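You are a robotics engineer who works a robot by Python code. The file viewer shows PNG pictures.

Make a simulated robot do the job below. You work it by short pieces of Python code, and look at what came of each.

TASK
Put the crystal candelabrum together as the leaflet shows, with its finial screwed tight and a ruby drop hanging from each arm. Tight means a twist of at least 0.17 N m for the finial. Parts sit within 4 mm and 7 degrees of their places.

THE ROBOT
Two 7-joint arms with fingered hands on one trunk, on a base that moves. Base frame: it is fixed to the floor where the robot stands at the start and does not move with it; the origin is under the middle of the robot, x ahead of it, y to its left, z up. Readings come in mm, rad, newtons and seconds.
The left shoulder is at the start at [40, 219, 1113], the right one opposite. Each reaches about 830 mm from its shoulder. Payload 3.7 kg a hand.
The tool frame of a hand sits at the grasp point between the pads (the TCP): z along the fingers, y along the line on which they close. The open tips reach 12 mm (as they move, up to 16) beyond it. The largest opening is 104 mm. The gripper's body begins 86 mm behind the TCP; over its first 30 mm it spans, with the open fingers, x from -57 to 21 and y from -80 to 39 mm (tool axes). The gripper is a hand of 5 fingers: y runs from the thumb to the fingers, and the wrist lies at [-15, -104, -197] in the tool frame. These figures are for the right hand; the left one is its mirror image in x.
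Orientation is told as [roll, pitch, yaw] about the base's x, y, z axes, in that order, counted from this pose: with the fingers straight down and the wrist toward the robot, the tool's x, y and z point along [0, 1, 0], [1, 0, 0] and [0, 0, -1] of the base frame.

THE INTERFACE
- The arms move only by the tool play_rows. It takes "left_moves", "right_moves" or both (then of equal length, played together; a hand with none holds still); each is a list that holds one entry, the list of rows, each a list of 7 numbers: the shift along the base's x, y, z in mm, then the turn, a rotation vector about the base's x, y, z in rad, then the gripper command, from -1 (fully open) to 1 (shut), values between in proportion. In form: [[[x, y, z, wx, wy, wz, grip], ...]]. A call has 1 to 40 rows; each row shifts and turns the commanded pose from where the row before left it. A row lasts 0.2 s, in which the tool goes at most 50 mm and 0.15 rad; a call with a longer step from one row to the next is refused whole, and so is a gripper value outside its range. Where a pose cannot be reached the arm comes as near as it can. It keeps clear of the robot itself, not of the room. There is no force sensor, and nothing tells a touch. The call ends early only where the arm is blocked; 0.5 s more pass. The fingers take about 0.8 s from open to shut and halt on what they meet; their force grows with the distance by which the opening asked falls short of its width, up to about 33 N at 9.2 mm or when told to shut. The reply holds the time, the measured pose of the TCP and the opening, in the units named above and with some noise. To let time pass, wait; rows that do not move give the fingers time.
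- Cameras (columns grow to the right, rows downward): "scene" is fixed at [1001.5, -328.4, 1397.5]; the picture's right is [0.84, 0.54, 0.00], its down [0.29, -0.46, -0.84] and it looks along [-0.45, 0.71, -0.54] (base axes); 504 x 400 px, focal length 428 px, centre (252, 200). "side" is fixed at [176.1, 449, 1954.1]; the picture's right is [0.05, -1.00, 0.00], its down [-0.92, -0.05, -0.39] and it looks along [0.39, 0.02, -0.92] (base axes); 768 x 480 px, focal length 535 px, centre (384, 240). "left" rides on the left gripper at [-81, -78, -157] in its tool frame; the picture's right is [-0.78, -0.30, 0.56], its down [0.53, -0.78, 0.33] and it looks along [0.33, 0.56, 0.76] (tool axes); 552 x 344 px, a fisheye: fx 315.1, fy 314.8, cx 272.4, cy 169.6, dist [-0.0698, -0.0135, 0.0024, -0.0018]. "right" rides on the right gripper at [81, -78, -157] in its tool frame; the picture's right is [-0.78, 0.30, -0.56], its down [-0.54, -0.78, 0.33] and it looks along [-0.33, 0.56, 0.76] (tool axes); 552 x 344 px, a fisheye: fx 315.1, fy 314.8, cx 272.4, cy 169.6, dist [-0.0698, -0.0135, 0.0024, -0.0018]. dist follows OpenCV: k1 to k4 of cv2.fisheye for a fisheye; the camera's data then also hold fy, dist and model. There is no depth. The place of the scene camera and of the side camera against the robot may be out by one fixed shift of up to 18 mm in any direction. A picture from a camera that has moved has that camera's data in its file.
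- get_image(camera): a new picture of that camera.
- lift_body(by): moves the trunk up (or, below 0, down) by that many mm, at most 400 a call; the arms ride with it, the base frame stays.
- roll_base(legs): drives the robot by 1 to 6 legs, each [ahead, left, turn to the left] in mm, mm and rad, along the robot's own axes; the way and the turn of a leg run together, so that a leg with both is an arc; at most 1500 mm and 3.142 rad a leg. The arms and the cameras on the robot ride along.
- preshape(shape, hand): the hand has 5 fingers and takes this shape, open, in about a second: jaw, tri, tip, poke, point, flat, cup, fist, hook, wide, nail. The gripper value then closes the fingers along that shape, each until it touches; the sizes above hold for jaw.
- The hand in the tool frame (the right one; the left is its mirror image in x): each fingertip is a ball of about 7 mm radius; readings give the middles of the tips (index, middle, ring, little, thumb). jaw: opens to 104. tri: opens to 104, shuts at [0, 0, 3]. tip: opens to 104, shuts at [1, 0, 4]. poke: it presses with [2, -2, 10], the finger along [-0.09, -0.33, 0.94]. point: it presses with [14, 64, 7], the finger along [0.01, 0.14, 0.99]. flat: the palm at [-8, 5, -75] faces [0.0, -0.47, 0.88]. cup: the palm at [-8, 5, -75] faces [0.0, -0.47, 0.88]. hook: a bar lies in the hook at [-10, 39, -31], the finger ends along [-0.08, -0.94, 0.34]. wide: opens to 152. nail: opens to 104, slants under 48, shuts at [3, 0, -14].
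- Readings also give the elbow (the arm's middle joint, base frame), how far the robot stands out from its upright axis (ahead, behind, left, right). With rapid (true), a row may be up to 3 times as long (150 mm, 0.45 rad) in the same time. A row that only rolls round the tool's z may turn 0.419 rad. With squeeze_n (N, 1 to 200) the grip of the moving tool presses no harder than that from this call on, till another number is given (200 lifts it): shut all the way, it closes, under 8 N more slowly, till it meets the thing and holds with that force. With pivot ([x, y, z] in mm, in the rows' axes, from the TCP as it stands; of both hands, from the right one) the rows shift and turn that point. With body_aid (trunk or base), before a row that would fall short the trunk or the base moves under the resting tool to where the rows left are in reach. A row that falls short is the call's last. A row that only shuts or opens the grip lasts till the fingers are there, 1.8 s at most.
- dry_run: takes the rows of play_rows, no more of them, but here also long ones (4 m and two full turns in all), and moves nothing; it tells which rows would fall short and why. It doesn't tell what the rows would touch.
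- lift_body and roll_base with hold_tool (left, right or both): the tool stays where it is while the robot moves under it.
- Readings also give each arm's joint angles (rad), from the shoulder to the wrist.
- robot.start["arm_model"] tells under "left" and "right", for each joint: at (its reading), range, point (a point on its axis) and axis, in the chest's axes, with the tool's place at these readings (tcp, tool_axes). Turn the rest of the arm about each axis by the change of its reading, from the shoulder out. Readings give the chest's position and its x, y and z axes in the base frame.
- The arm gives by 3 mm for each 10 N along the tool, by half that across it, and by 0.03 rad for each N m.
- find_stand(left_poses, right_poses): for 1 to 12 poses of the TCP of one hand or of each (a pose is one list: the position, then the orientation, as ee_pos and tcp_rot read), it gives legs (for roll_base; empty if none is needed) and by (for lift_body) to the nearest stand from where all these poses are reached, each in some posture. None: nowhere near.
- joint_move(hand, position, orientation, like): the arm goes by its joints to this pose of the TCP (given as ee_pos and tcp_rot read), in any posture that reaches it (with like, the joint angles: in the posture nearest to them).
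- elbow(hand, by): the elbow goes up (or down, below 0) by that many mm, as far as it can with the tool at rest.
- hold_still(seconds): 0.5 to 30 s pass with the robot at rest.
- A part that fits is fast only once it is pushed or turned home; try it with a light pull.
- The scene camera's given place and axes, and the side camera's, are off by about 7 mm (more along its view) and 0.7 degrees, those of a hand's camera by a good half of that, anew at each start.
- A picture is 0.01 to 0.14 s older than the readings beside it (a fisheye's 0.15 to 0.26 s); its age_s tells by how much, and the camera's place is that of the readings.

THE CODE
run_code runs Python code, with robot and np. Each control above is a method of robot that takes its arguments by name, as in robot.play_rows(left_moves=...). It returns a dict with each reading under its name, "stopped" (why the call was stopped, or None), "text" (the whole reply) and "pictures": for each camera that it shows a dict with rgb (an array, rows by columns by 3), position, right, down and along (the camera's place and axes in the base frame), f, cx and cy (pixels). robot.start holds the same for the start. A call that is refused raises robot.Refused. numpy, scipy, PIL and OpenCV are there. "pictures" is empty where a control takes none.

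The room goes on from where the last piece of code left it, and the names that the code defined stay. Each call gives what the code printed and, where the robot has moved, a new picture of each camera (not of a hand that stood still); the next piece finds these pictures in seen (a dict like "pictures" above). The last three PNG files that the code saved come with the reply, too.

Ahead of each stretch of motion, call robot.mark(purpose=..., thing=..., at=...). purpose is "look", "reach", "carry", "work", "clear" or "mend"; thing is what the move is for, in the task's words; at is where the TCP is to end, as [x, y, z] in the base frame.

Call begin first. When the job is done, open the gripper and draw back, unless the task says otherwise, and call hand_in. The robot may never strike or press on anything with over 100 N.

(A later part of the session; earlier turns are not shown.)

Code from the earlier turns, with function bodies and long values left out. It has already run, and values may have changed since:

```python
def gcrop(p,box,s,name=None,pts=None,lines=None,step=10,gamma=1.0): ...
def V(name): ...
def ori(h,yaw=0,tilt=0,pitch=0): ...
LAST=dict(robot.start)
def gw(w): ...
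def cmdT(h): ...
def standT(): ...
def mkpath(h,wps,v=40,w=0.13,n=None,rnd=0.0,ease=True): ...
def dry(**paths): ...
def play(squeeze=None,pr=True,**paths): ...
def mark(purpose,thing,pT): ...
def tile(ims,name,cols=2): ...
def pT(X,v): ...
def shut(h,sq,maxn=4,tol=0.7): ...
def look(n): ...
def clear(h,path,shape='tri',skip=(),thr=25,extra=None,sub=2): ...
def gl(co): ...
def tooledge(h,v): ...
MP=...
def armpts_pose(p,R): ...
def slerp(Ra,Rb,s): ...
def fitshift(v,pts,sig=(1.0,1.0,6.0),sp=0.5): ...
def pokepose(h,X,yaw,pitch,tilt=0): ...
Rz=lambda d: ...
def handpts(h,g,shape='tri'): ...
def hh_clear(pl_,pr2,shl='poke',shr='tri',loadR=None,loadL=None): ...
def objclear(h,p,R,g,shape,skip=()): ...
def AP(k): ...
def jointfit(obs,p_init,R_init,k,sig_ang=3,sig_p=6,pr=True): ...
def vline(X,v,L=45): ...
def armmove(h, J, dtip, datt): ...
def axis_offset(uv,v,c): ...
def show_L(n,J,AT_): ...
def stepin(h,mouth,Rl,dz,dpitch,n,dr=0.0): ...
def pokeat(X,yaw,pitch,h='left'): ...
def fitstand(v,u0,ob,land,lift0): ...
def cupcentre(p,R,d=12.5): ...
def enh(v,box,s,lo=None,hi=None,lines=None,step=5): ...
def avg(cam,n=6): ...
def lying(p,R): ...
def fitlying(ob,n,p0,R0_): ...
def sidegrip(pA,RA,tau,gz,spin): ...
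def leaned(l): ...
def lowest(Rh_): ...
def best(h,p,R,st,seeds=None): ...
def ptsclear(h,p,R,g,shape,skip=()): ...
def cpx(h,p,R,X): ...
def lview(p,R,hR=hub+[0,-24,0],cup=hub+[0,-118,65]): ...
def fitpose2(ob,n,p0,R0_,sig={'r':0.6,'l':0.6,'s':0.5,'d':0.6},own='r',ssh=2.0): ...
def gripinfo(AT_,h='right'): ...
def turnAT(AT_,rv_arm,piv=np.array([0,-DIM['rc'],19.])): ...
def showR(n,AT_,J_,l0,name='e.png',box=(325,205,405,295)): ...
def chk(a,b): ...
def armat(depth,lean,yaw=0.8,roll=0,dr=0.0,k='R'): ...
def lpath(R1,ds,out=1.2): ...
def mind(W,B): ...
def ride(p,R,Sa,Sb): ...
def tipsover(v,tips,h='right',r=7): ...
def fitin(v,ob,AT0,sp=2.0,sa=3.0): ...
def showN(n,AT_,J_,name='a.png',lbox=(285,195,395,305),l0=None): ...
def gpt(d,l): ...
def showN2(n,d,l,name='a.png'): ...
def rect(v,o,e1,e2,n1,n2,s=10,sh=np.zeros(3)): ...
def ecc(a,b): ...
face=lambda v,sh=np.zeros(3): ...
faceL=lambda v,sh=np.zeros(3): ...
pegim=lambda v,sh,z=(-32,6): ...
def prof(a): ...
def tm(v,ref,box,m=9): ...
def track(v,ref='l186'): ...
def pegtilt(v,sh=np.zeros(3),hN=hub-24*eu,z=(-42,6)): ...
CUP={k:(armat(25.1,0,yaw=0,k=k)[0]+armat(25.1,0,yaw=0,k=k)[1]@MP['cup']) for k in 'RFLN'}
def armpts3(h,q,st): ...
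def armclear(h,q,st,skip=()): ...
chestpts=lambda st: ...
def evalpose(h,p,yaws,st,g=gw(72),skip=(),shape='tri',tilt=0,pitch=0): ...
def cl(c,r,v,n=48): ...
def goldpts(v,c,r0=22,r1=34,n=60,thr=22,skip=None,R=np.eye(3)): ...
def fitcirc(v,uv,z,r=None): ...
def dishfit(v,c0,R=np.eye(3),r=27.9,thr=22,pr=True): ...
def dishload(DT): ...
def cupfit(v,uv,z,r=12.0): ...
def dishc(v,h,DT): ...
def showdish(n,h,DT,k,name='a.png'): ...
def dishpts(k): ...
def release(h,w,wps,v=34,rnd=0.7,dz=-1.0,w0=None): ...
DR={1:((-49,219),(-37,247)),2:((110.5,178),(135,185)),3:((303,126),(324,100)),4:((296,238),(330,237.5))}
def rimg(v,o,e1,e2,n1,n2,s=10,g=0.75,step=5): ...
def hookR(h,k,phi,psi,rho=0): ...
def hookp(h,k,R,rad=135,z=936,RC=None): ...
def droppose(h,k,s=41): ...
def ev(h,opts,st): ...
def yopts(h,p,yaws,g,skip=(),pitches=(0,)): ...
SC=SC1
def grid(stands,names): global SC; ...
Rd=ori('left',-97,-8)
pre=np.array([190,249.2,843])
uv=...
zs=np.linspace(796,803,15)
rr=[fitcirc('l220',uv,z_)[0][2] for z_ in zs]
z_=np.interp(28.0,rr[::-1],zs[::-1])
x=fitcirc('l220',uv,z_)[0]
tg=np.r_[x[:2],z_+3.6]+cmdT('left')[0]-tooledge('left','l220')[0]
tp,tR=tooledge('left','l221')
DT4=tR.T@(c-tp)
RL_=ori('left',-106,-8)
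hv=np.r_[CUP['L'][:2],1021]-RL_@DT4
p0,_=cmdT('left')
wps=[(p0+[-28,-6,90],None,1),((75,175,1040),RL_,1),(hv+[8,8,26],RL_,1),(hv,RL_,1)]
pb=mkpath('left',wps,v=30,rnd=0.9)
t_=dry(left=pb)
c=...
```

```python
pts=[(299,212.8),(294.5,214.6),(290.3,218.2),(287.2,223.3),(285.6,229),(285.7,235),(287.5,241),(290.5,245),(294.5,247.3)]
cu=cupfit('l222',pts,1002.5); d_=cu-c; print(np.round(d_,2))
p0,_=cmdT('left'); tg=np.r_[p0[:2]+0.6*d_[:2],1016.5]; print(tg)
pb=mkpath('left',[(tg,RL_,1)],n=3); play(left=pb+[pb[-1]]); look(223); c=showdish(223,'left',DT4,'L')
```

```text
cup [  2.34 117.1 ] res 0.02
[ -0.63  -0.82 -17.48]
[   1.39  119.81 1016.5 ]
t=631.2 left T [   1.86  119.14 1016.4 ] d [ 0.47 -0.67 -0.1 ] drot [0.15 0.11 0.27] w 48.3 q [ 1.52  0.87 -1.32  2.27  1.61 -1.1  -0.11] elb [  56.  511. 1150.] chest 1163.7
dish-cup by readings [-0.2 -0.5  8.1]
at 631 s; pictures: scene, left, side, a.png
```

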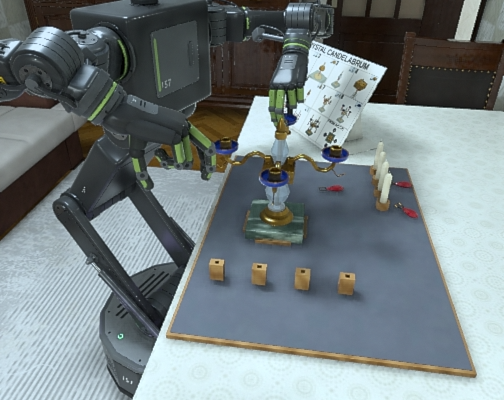

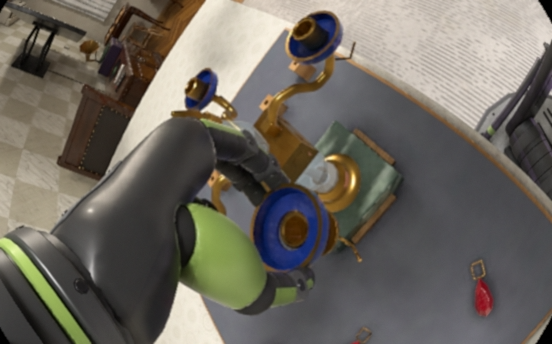

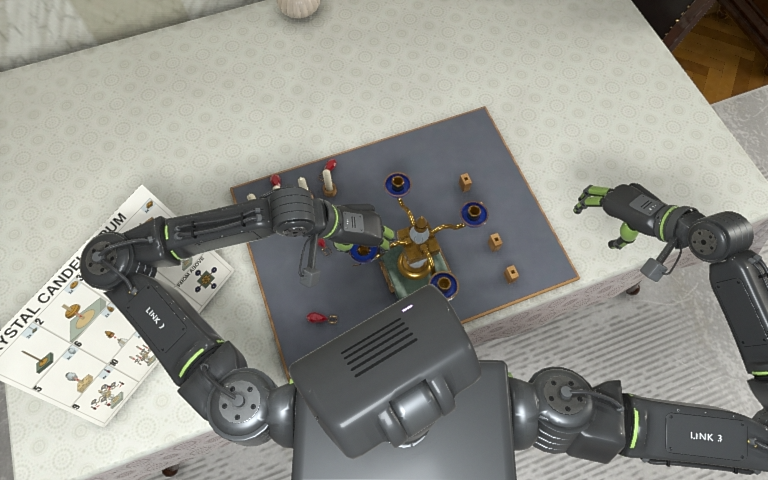

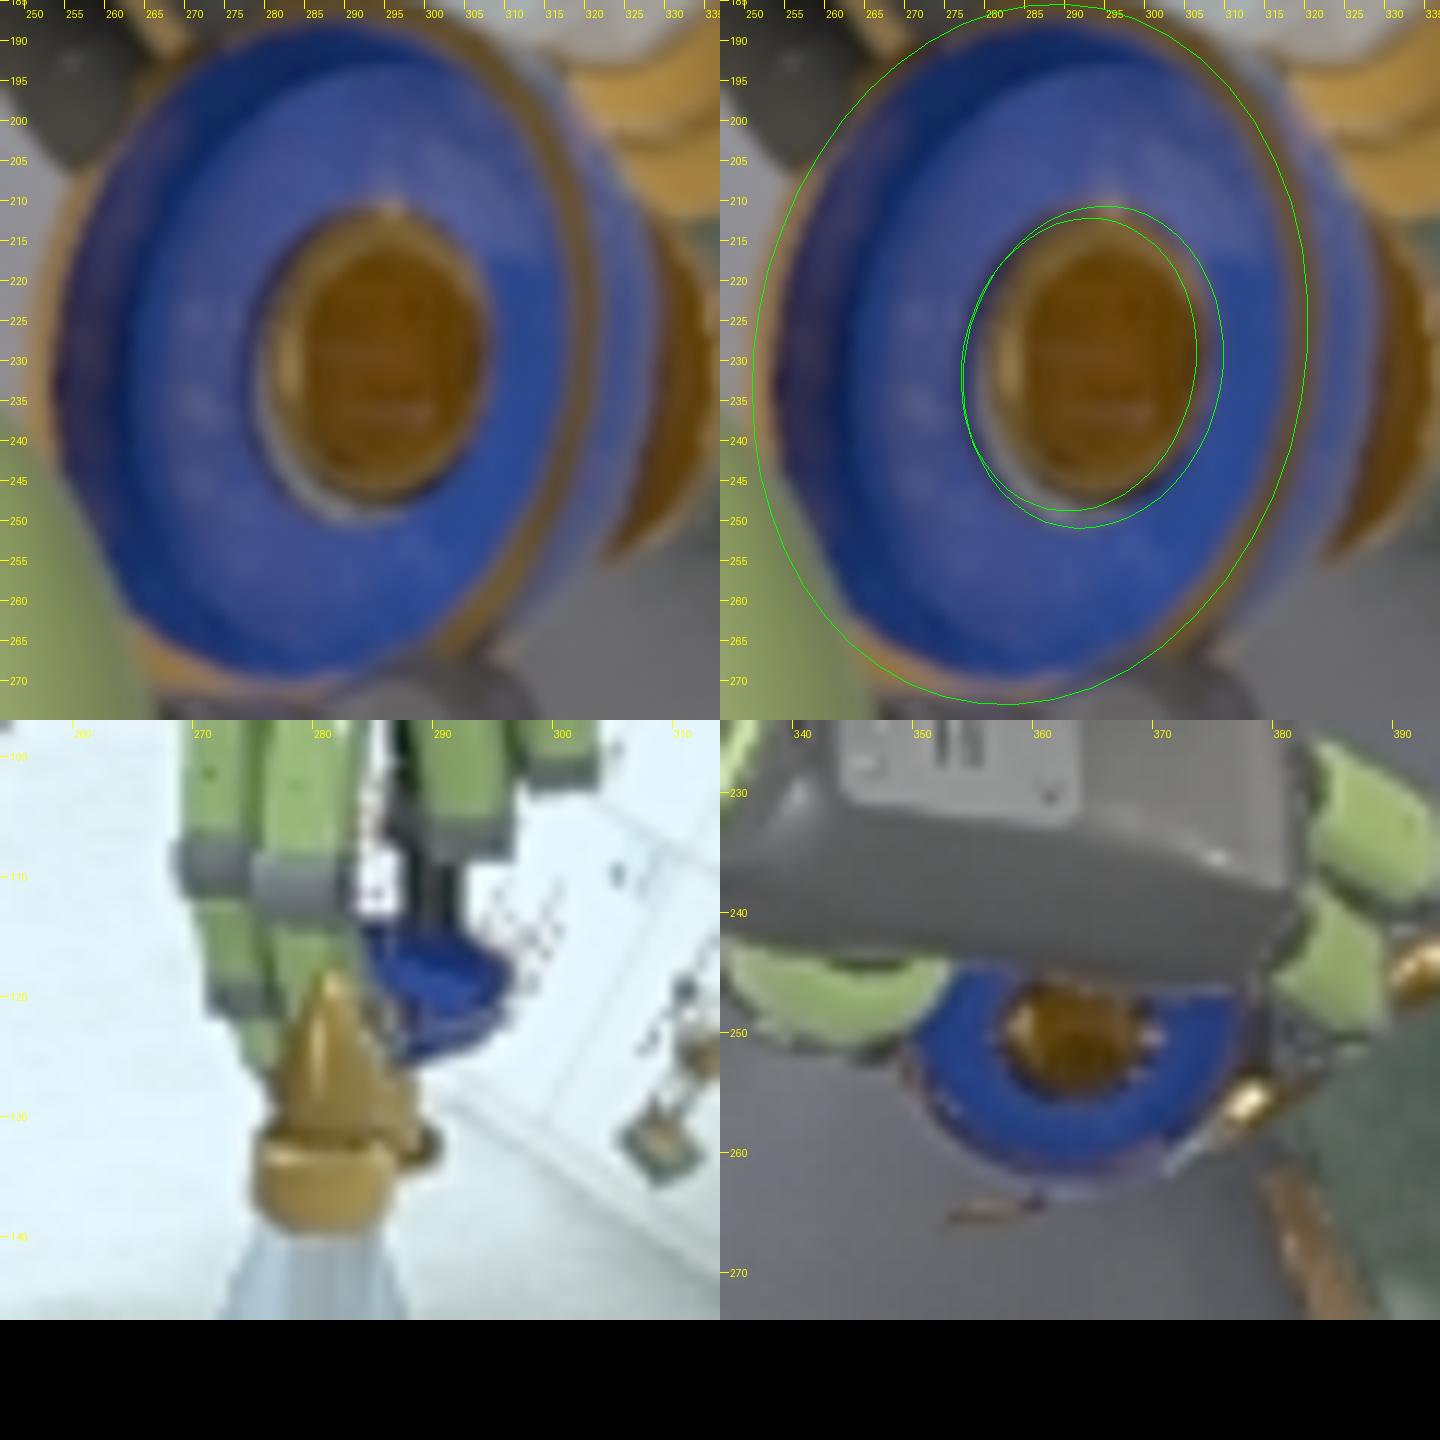

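```python
p0,_=cmdT('left'); tg=p0+[0,-0.7,-7]
pb=mkpath('left',[(tg,RL_,1)],n=3); play(left=pb+[pb[-1]]); look(224); c=showdish(224,'left',DT4,'L')
```

```text
t=632.1 left T [   3.2   119.18 1009.3 ] d [ 1.81  0.07 -0.2 ] drot [0.15 0.11 0.15] w 48.2 q [ 1.5   0.87 -1.33  2.27  1.59 -1.09 -0.11] elb [  59.  510. 1146.] chest 1163.7
dish-cup by readings [ 0.6 -1.2  1.1]
at 632 s; pictures: scene, left, side, a.png
```

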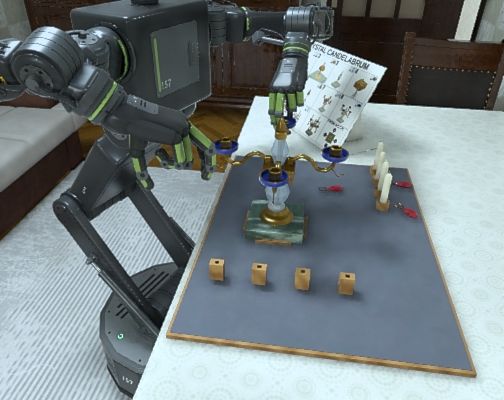

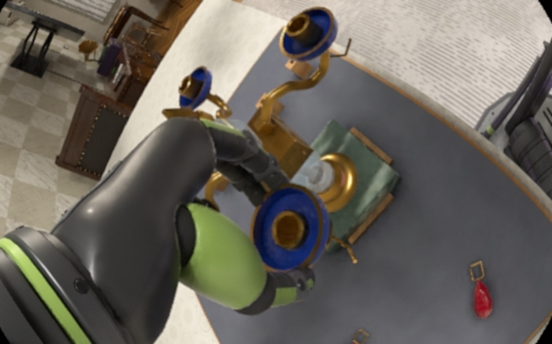

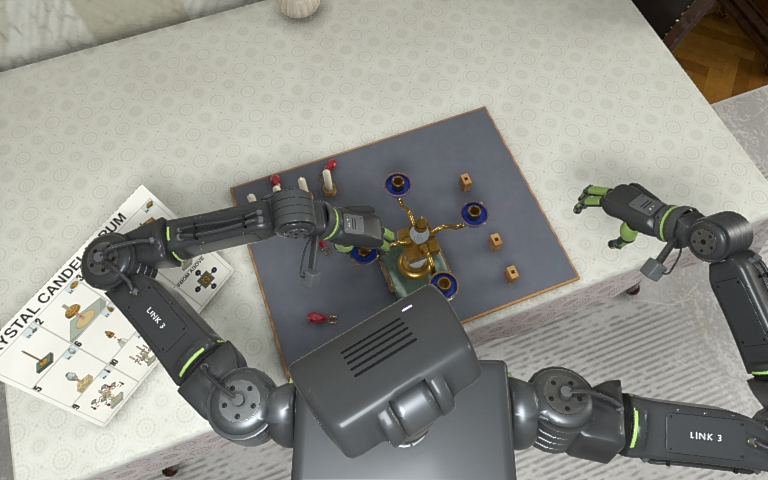

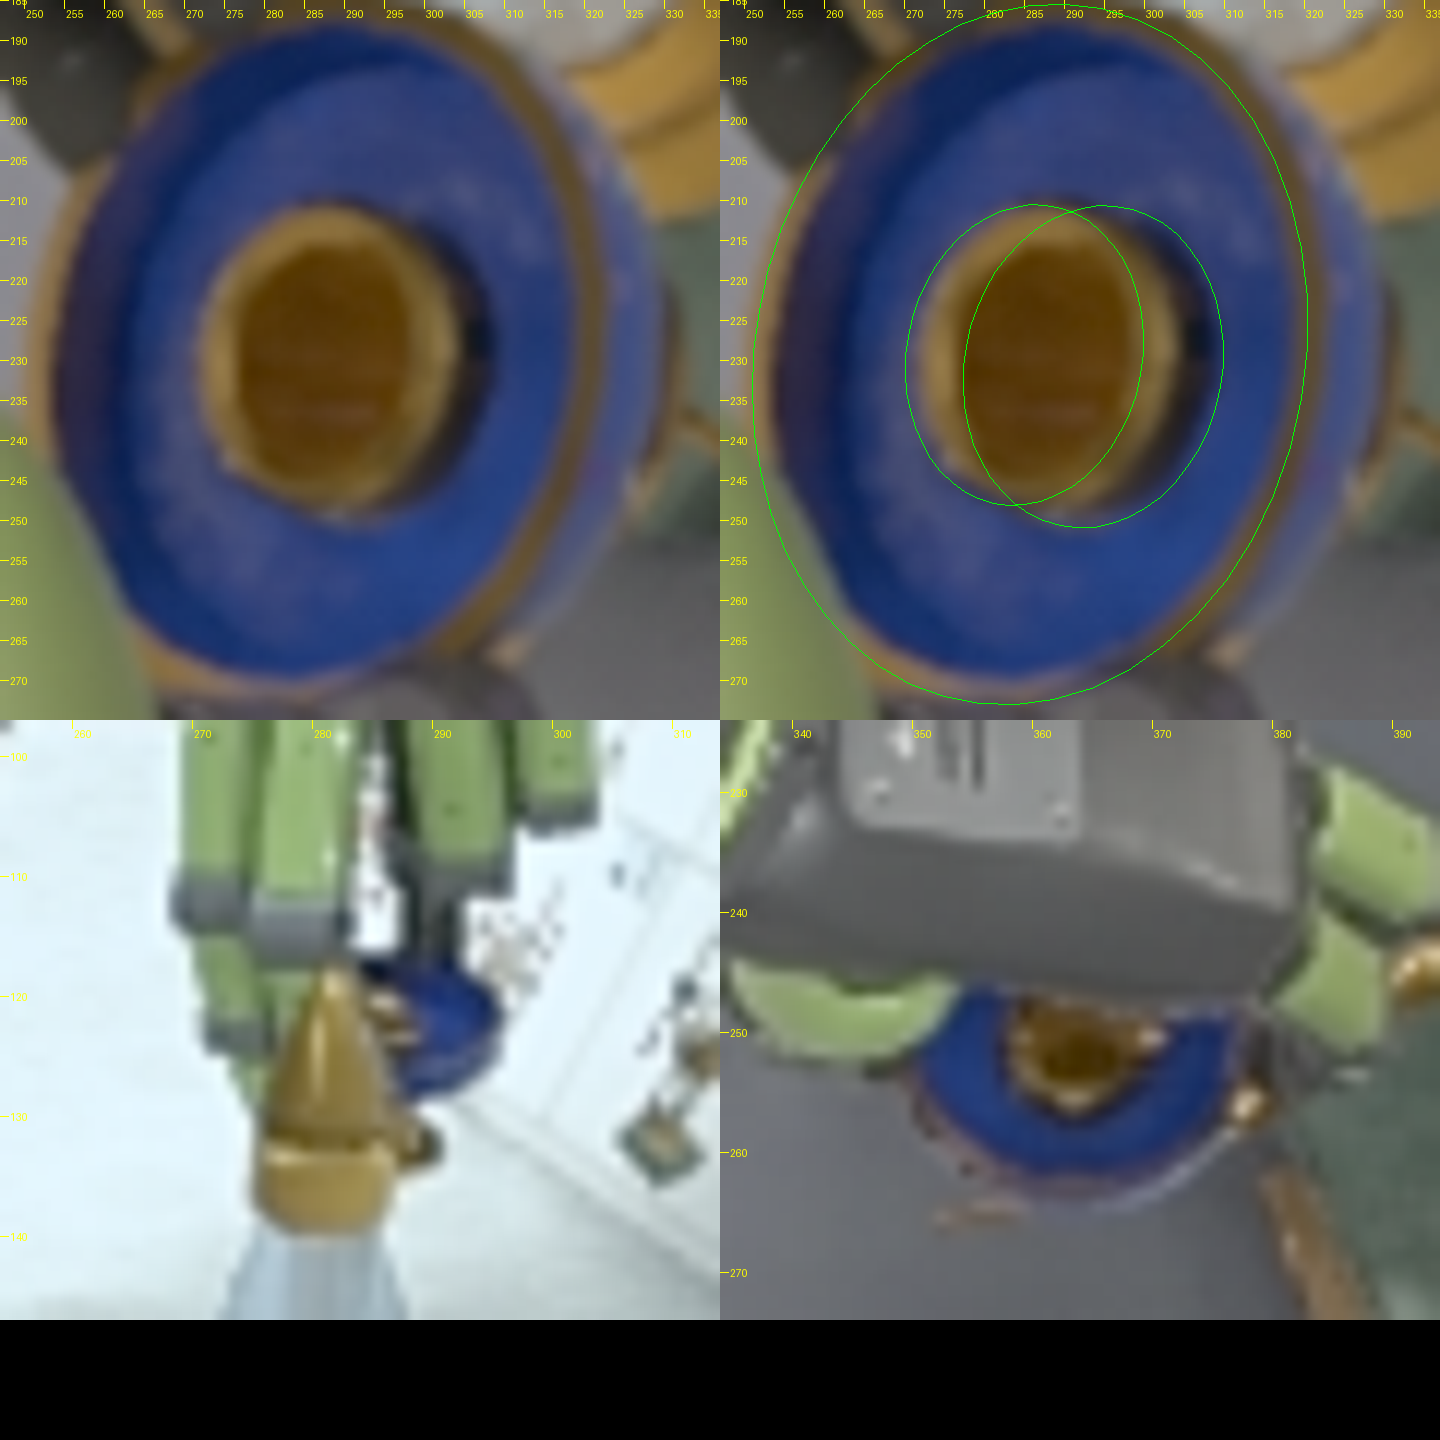

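```python
p0,_=cmdT('left'); tg=np.r_[p0[:2]+[-0.3,0],994.4]
pb=mkpath('left',[(tg,RL_,1)],n=5); play(left=pb+[pb[-1]]); look(225); c=showdish(225,'left',DT4,'L','b.png')
ims=[rimg(v,[1.7,0.8,0],[1,0,0],[0,0,-1],(100,160),(-965,-920),s=12) for v in ('l214','l215')]
for v in ('l220','l221'):
    a_=np.array(DR[2][1],float)-DR[2][0]; a_/=np.linalg.norm(a_); a_=np.r_[a_,0]
    ims.append(rimg(v,[*DR[2][0],796],a_,np.cross(a_,[0,0,1]),(-15,65),(-22,22),s=9))
tile(ims,'a.png',2); print({k:MP[k] for k in MP if k[0]=='h'})
```

```text
t=633.4 left T [  2.08 117.94 994.2 ] d [ 0.99 -1.17 -0.2 ] drot [0.15 0.11 0.27] w 47.9 q [ 1.47  0.87 -1.35  2.28  1.54 -1.07 -0.11] elb [  58.  512. 1139.] chest 1163.7
dish-cup by readings [  1.   -1.  -13.2]
{'ht': array([   0.  , -120.92,  -28.16]), 'hb': array([   0., -105.,  -38.]), 'head': array([0., 0., 0.]), 'h0': array([ 0. ,  0. , -1.2]), 'h1': array([  0. ,   0. , -15.3])}
at 633 s; pictures: scene, left, side, b.png, a.png
```

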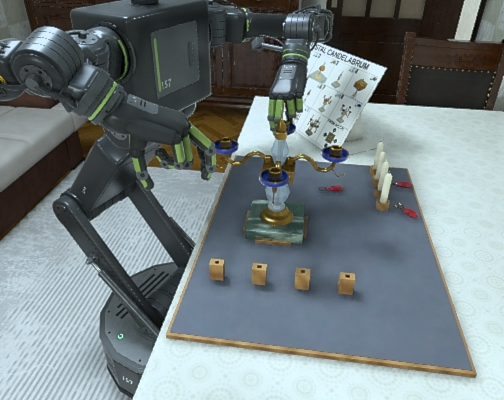

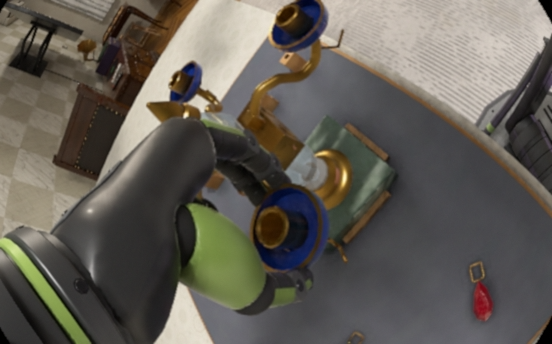

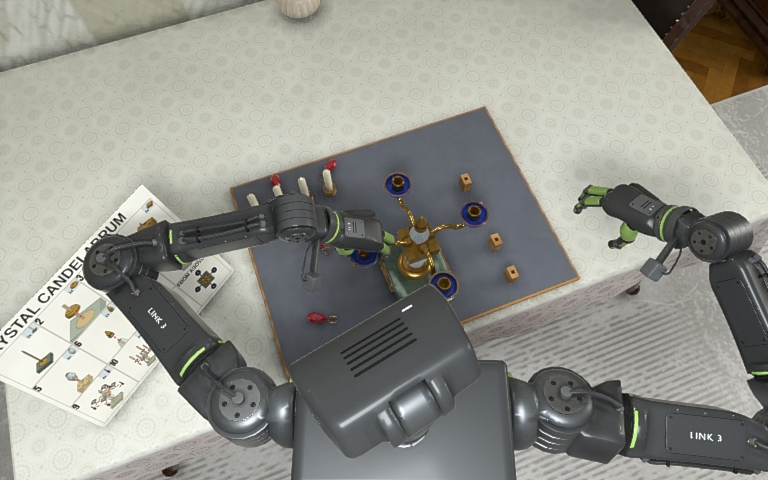

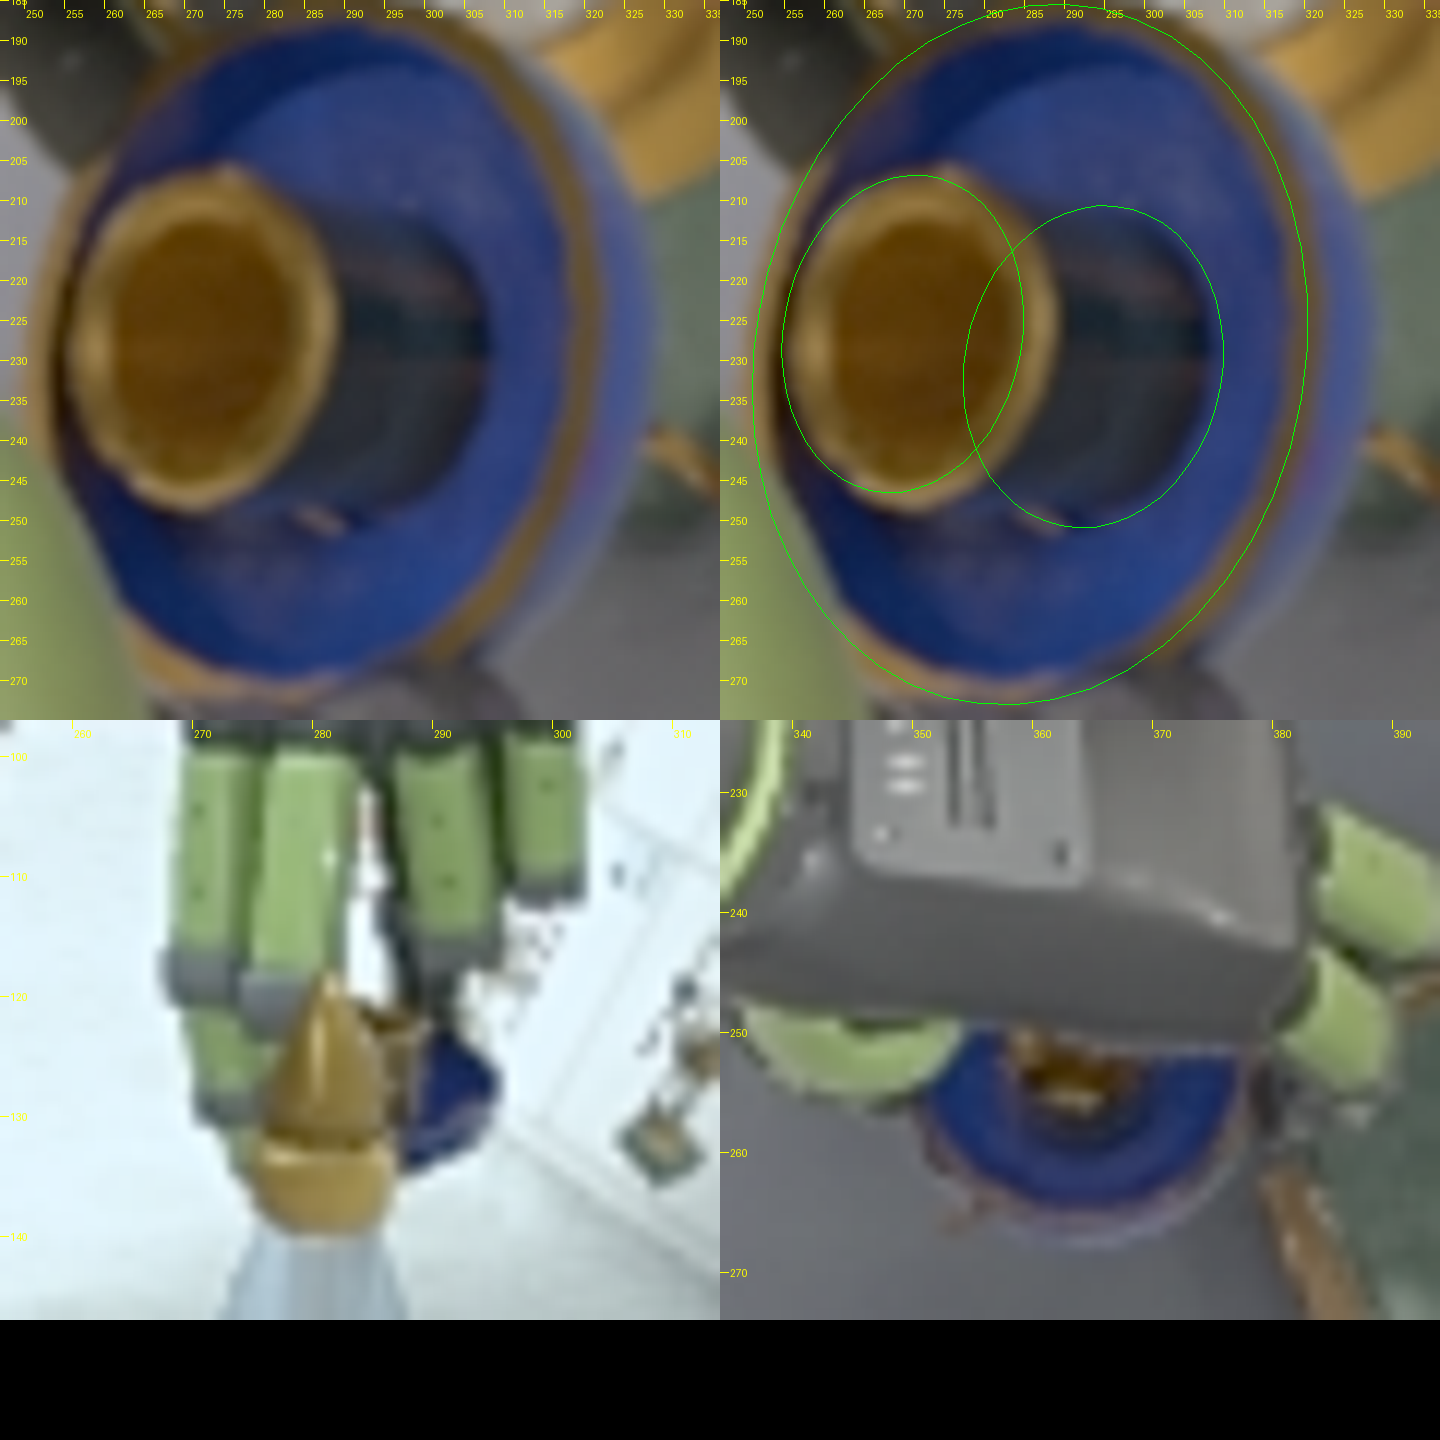

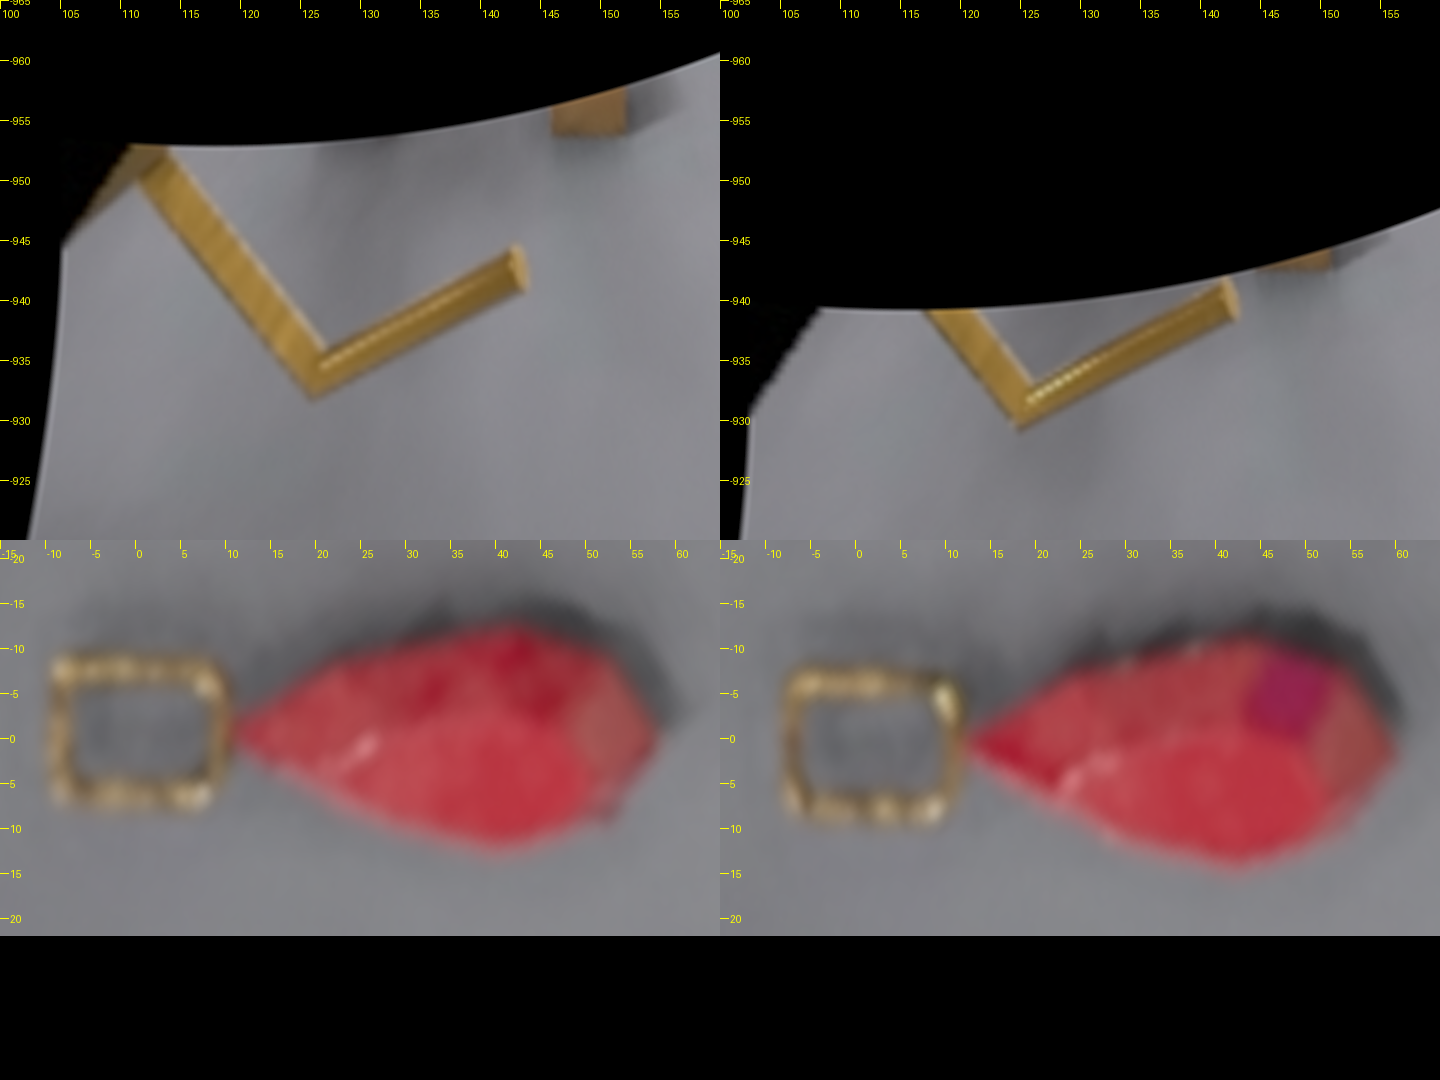

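```python
SC['dishL']=dishpts('L'); st=standT()
for phi in (25,35,45):
    for psi in (-15,-30,-40):
        R=hookR('left','L',phi,psi); pp=hookp('left','L',R); sc,q=best('left',pp,R,st,seeds=[LAST['left_joint angles']])[0]
        print(phi,psi,objclear('left',pp,R,gw(40),'tri'),sc,q,armclear('left',q,st))
pg,yw=droppose('left',2); Rd=ori('left',yw); pre=pg+[0,0,38]; p0,_=cmdT('left')
pb=release('left',70,[(p0+[0,0,46],None,None),((75,180,1035),ori('left',-92,-4),None),((140,190,925),Rd,gw(44)),(pre,Rd,gw(44))],v=38,rnd=0.8)
clear('left',pb,thr=40); t_=dry(left=pb); print(t_)
```

```text
25 -15 (32.7, 'index', 'armL') 0.13 [-0.25  1.07 -0.4   2.39  0.43 -0.32  1.65] ((124, 'armL'), [-151.0, 635.0, 999.0])
25 -30 (31.6, 'index', 'armL') 0.29 [ 0.26  1.25 -0.85  2.22  1.79 -0.16  0.43] ((111, 'leaflet'), [-84.0, 632.0, 1050.0])
25 -40 (30.9, 'index', 'armL') 0.42 [ 0.28  1.16 -0.75  2.09  2.09 -0.45  0.1 ] ((102, 'leaflet'), [-78.0, 618.0, 1028.0])
35 -15 (33.3, 'index', 'armL') 0.04 [ 0.13  1.27 -0.77  2.48  0.16 -0.5   2.02] ((117, 'leaflet'), [-96.0, 639.0, 1053.0])
35 -30 (32.3, 'index', 'armL') 0.21 [ 0.59  1.33 -1.13  2.31  1.01 -0.24  1.22] ((115, 'leaflet'), [-66.0, 632.0, 1085.0])
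35 -40 (31.5, 'index', 'armL') 0.33 [ 0.61  1.26 -1.07  2.18  1.79 -0.38  0.4 ] ((106, 'leaflet'), [-55.0, 621.0, 1070.0])
45 -15 (33.4, 'index', 'armL') -0.14 [ 0.25  1.24 -0.75  2.49  0.46 -0.68  1.72] ((110, 'dishL'), [-83.0, 631.0, 1049.0])
45 -30 (32.9, 'index', 'armL') 0.13 [ 0.7   1.32 -1.14  2.39  0.86 -0.47  1.35] ((110, 'dishL'), [-57.0, 628.0, 1089.0])
45 -40 (32.1, 'index', 'armL') 0.25 [ 0.8   1.28 -1.18  2.26  1.4  -0.47  0.78] ((109, 'leaflet'), [-45.0, 619.0, 1087.0])
left 14 rows; close: {'armL': (15.0, 'index', 1), 'dishL': (-1.3, 'index', 1)}
every row is in reach
left fingertips at the last pose, as now bent (base frame): [[691.0, 613.0, 835.0], [705.0, 624.0, 835.0], [694.0, 661.0, 904.0], [702.0, 671.0, 909.0], [658.0, 667.0, 836.0]]
at 633 s; pictures: scene, side
```

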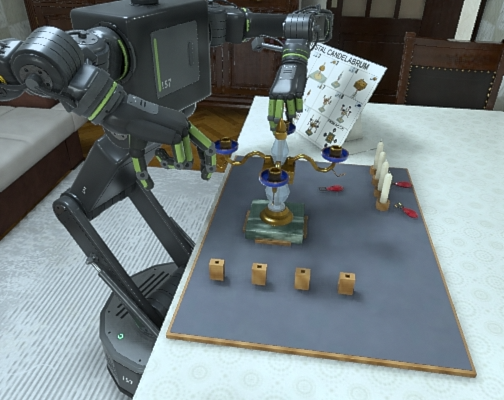

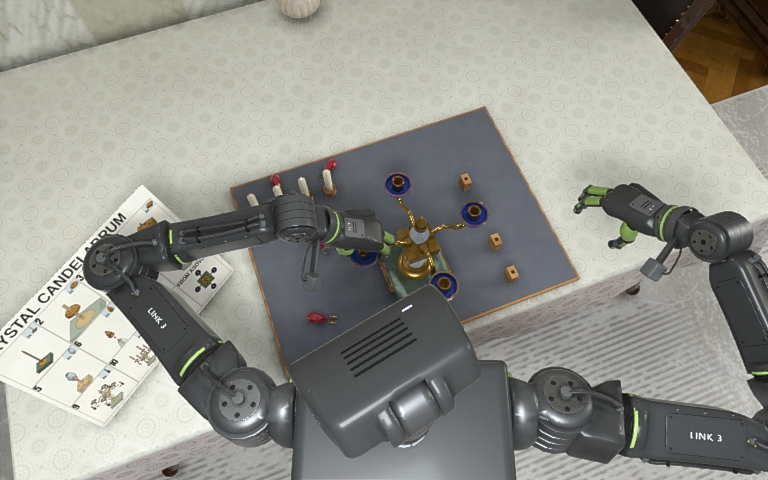

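```python
pg,yw=droppose('left',4,40); print(pg,yw)
for ti in (0,5):
    R=ori('left',yw,ti); 
    for dz in (0,40,130):
        sc,q=best('left',pg+[0,0,dz],R,st,seeds=[LAST['left_joint angles']])[0]; print(ti,dz,objclear('left',pg+[0,0,dz],R,gw(44),'tri'),sc,q,armclear('left',q,st))
q4=q
for phi in (35,45,55):
    for psi in (0,15,30):
        R=hookR('left','F',phi,psi); pp=hookp('left','F',R); sc,q=best('left',pp,R,st,seeds=[q4])[0]
        print(phi,psi,objclear('left',pp,R,gw(40),'tri'),sc,q,armclear('left',q,st))
Rd=ori('left',yw); pre=pg+[0,0,40]; p0,_=cmdT('left')
pb=release('left',70,[(p0+[0,0,46],None,None),((110,175,1035),ori('left',-100,-5),None),((325,236,965),Rd,gw(44)),(pre+[0,0,50],Rd,gw(44)),(pre,Rd,gw(44))],v=38,rnd=0.8)
clear('left',pb,thr=45); t_=dry(left=pb); print(t_)
```

```text
[336.   237.41 802.  ] -90.84252426074039
0 0 (40.9, 'cam', 'candle0') 0.38 [ 1.13  0.45 -0.71  0.41  1.47 -1.36 -1.48] ((48, 'leaflet'), [66.0, 390.0, 1046.0])
0 40 (50.8, 'index', 'candle2') 0.55 [ 1.2   0.55 -0.97  0.58  1.7  -1.34 -1.36] ((54, 'leaflet'), [70.0, 416.0, 1066.0])
0 130 (68.3, 'index', 'candle2') 0.56 [ 1.33  0.62 -1.01  0.72  1.73 -1.44 -1.2 ] ((77, 'leaflet'), [76.0, 434.0, 1104.0])
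5 0 (46.3, 'index', 'candle2') -0.14 [ 1.15  0.43 -0.68  0.37  1.44 -1.42 -1.46] ((54, 'leaflet'), [68.0, 384.0, 1051.0])
5 40 (53.1, 'index', 'candle2') 0.1 [ 1.31  0.36 -0.68  0.13  1.41 -1.47 -1.54] ((77, 'leaflet'), [80.0, 357.0, 1094.0])
5 130 (68.4, 'index', 'candle2') 0.45 [ 1.38  0.52 -0.96  0.48  1.69 -1.55 -1.27] ((85, 'leaflet'), [82.0, 402.0, 1115.0])
35 0 (34.4, 'index', 'armF') -0.36 [ 1.17  0.08 -0.67  0.45  1.7  -1.74 -0.56] ((51, 'candle3'), [51.0, 275.0, 1047.0])
35 15 (33.0, 'index', 'armF') 0.47 [ 1.09  0.18 -0.7   0.61  1.78 -1.54 -0.4 ] ((35, 'candle3'), [51.0, 308.0, 1025.0])
35 30 (24.8, 'palm', 'candle3') 0.77 [ 0.9   0.38 -0.72  1.1   1.78 -1.23 -0.06] ((40, 'candle3'), [34.0, 381.0, 983.0])
45 0 (33.1, 'index', 'armF') -0.12 [ 1.37 -0.06 -0.62  0.05  1.52 -1.7  -0.85] ((79, 'candle3'), [49.0, 228.0, 1110.0])
45 15 (31.3, 'index', 'armF') 0.57 [ 1.09  0.26 -0.8   0.83  1.76 -1.44 -0.34] ((63, 'candle3'), [56.0, 332.0, 1026.0])
45 30 (30.0, 'index', 'armF') 0.83 [ 0.96  0.44 -0.82  1.22  1.69 -1.17  0.01] ((68, 'candle3'), [44.0, 394.0, 1000.0])
55 0 (31.5, 'index', 'armF') 0.43 [ 1.25  0.1  -0.85  0.54  1.69 -1.58 -0.66] ((96, 'candle3'), [59.0, 275.0, 1069.0])
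55 15 (29.6, 'index', 'armF') 0.66 [ 1.11  0.33 -0.89  1.01  1.69 -1.35 -0.28] ((86, 'candle3'), [61.0, 352.0, 1032.0])
55 30 (28.4, 'index', 'armF') 0.88 [ 1.03  0.49 -0.92  1.33  1.58 -1.13  0.09] ((95, 'candle3'), [53.0, 405.0, 1019.0])
left 18 rows; close: {'mat': (42.0, 'index', 18), 'armL': (15.0, 'index', 1), 'dishL': (-1.3, 'index', 1)}
every row is in reach
left fingertips at the last pose, as now bent (base frame): [[831.0, 731.0, 837.0], [848.0, 739.0, 837.0], [848.0, 777.0, 906.0], [858.0, 784.0, 911.0], [815.0, 793.0, 838.0]]
at 633 s; pictures: scene, side
```

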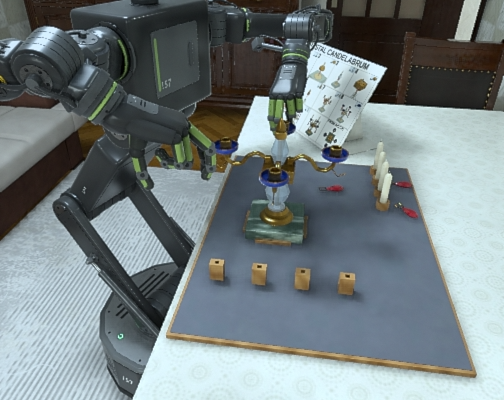

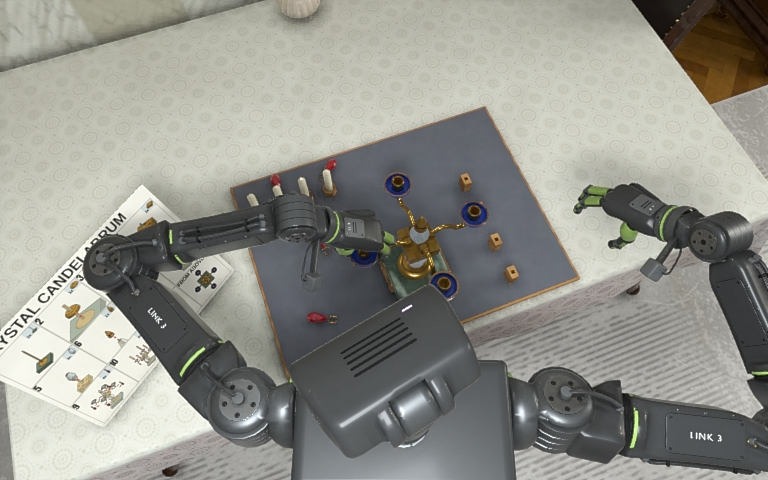

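```python
Rd=ori('left',yw,-3)
pb=release('left',70,[(p0+[0,0,46],None,None),((110,175,1035),ori('left',-100,-5),None),((325,236,965),Rd,gw(44)),(pre+[0,0,50],Rd,gw(44)),(pre,Rd,gw(44))],v=38,rnd=0.8)
t_=dry(left=pb+[(pg+[0,0,-2],Rd,gw(44))]); print(t_)
if 'every row' in t_:
    mark('reach','first ruby drop',pg)
    play(left=pb+[pb[-1]]); look(226)
    def dropview(k,v,z=796.5,s=9):
        a_=np.array(DR[k][1],float)-DR[k][0]; a_/=np.linalg.norm(a_); a_=np.r_[a_,0]
        return rimg(v,[*DR[k][0],z],a_,np.cross(a_,[0,0,1]),(-15,70),(-25,25),s=s)
    ims=[dropview(4,'l226')]
    q=np.array(pT(CUP['L']-[0,0,12],'d226')); ims.append(gcrop(V('d226'),(int(q[0])-25,int(q[1])-19,int(q[0])+25,int(q[1])+19),12,gamma=0.7,lines=[cl(np.r_[CUP['L'][:2],990],28,'d226')]))
    tile(ims,'a.png',2); print(np.round(tooledge('left','l226')[0],2),np.round(cmdT('left')[0],2))
```

```text
every row is in reach
left fingertips at the last pose, as now bent (base frame): [[831.0, 732.0, 795.0], [848.0, 739.0, 796.0], [845.0, 776.0, 865.0], [855.0, 782.0, 871.0], [815.0, 793.0, 796.0]]
t=638.1 left T [336.71 236.5  839.8 ] d [ 0.72 -0.91 -2.2 ] drot [-0.   -0.15 -0.34] w 44.0 q [ 1.23  0.63 -1.24  0.7   1.92 -1.19 -1.36] elb [  69.  441. 1073.] chest 1163.4
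[336.62 238.37 838.28] [336.   237.41 842.  ]
at 638 s; pictures: scene, left, side, a.png
```

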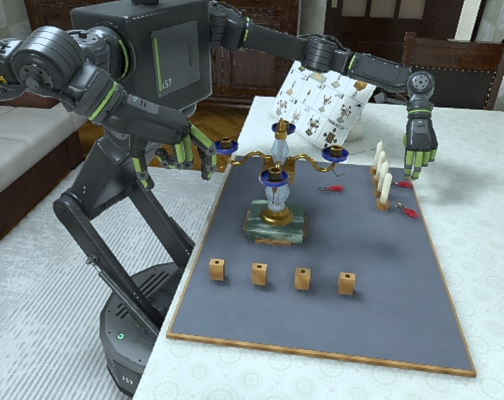

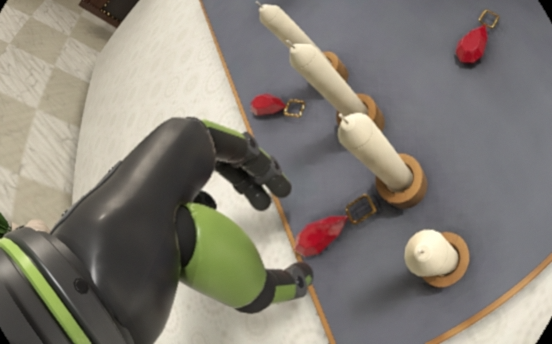

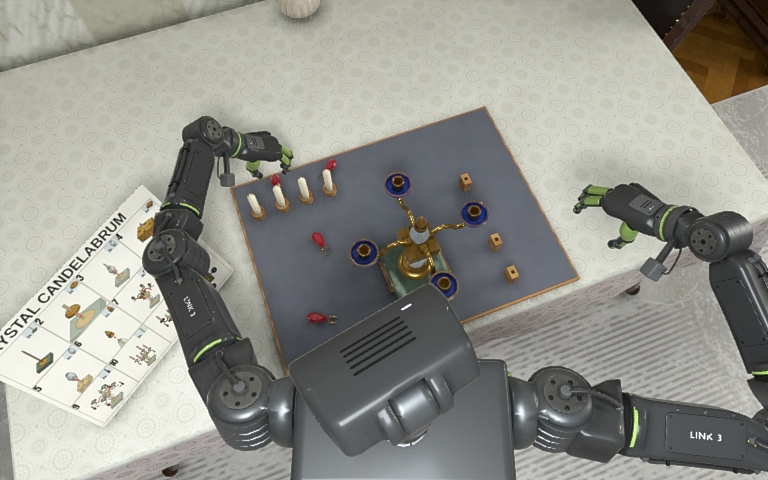

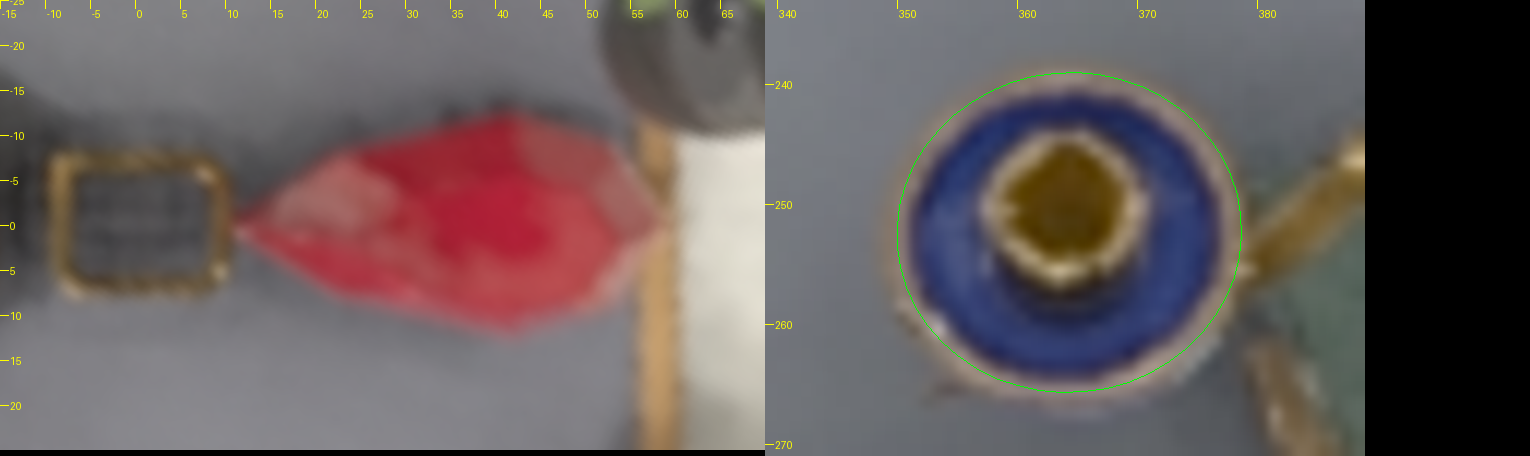

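```python
tg=np.array([336.0-0.4,237.6-0.2+1.0,803.6])
pb=mkpath('left',[(tg,Rd,gw(42))],v=14); play(left=pb+[pb[-1]]); look(227)
print(np.round(tooledge('left','l227')[0],2),LAST['left_fingertips'])
ims=[dropview(4,'l227'),gcrop(V('l227'),(230,150,370,290),5,gamma=0.75)]
tile(ims,'a.png',2)
```

```text
t=639.4 left T [336.14 238.85 804.4 ] d [0.54 0.45 0.8 ] drot [-0.12 -0.15 -0.34] w 42.7 q [ 1.18  0.57 -1.21  0.59  1.92 -1.17 -1.45] elb [  66.  428. 1058.] chest 1163.4
[334.56 238.76 802.03] [[-8.2, 27.5, 3.4], [9.3, 27.7, 3.5], [24.8, -7.5, -56.1], [36.0, -8.2, -62.7], [0.0, -29.7, 3.0]]
at 639 s; pictures: scene, left, side, a.png
```

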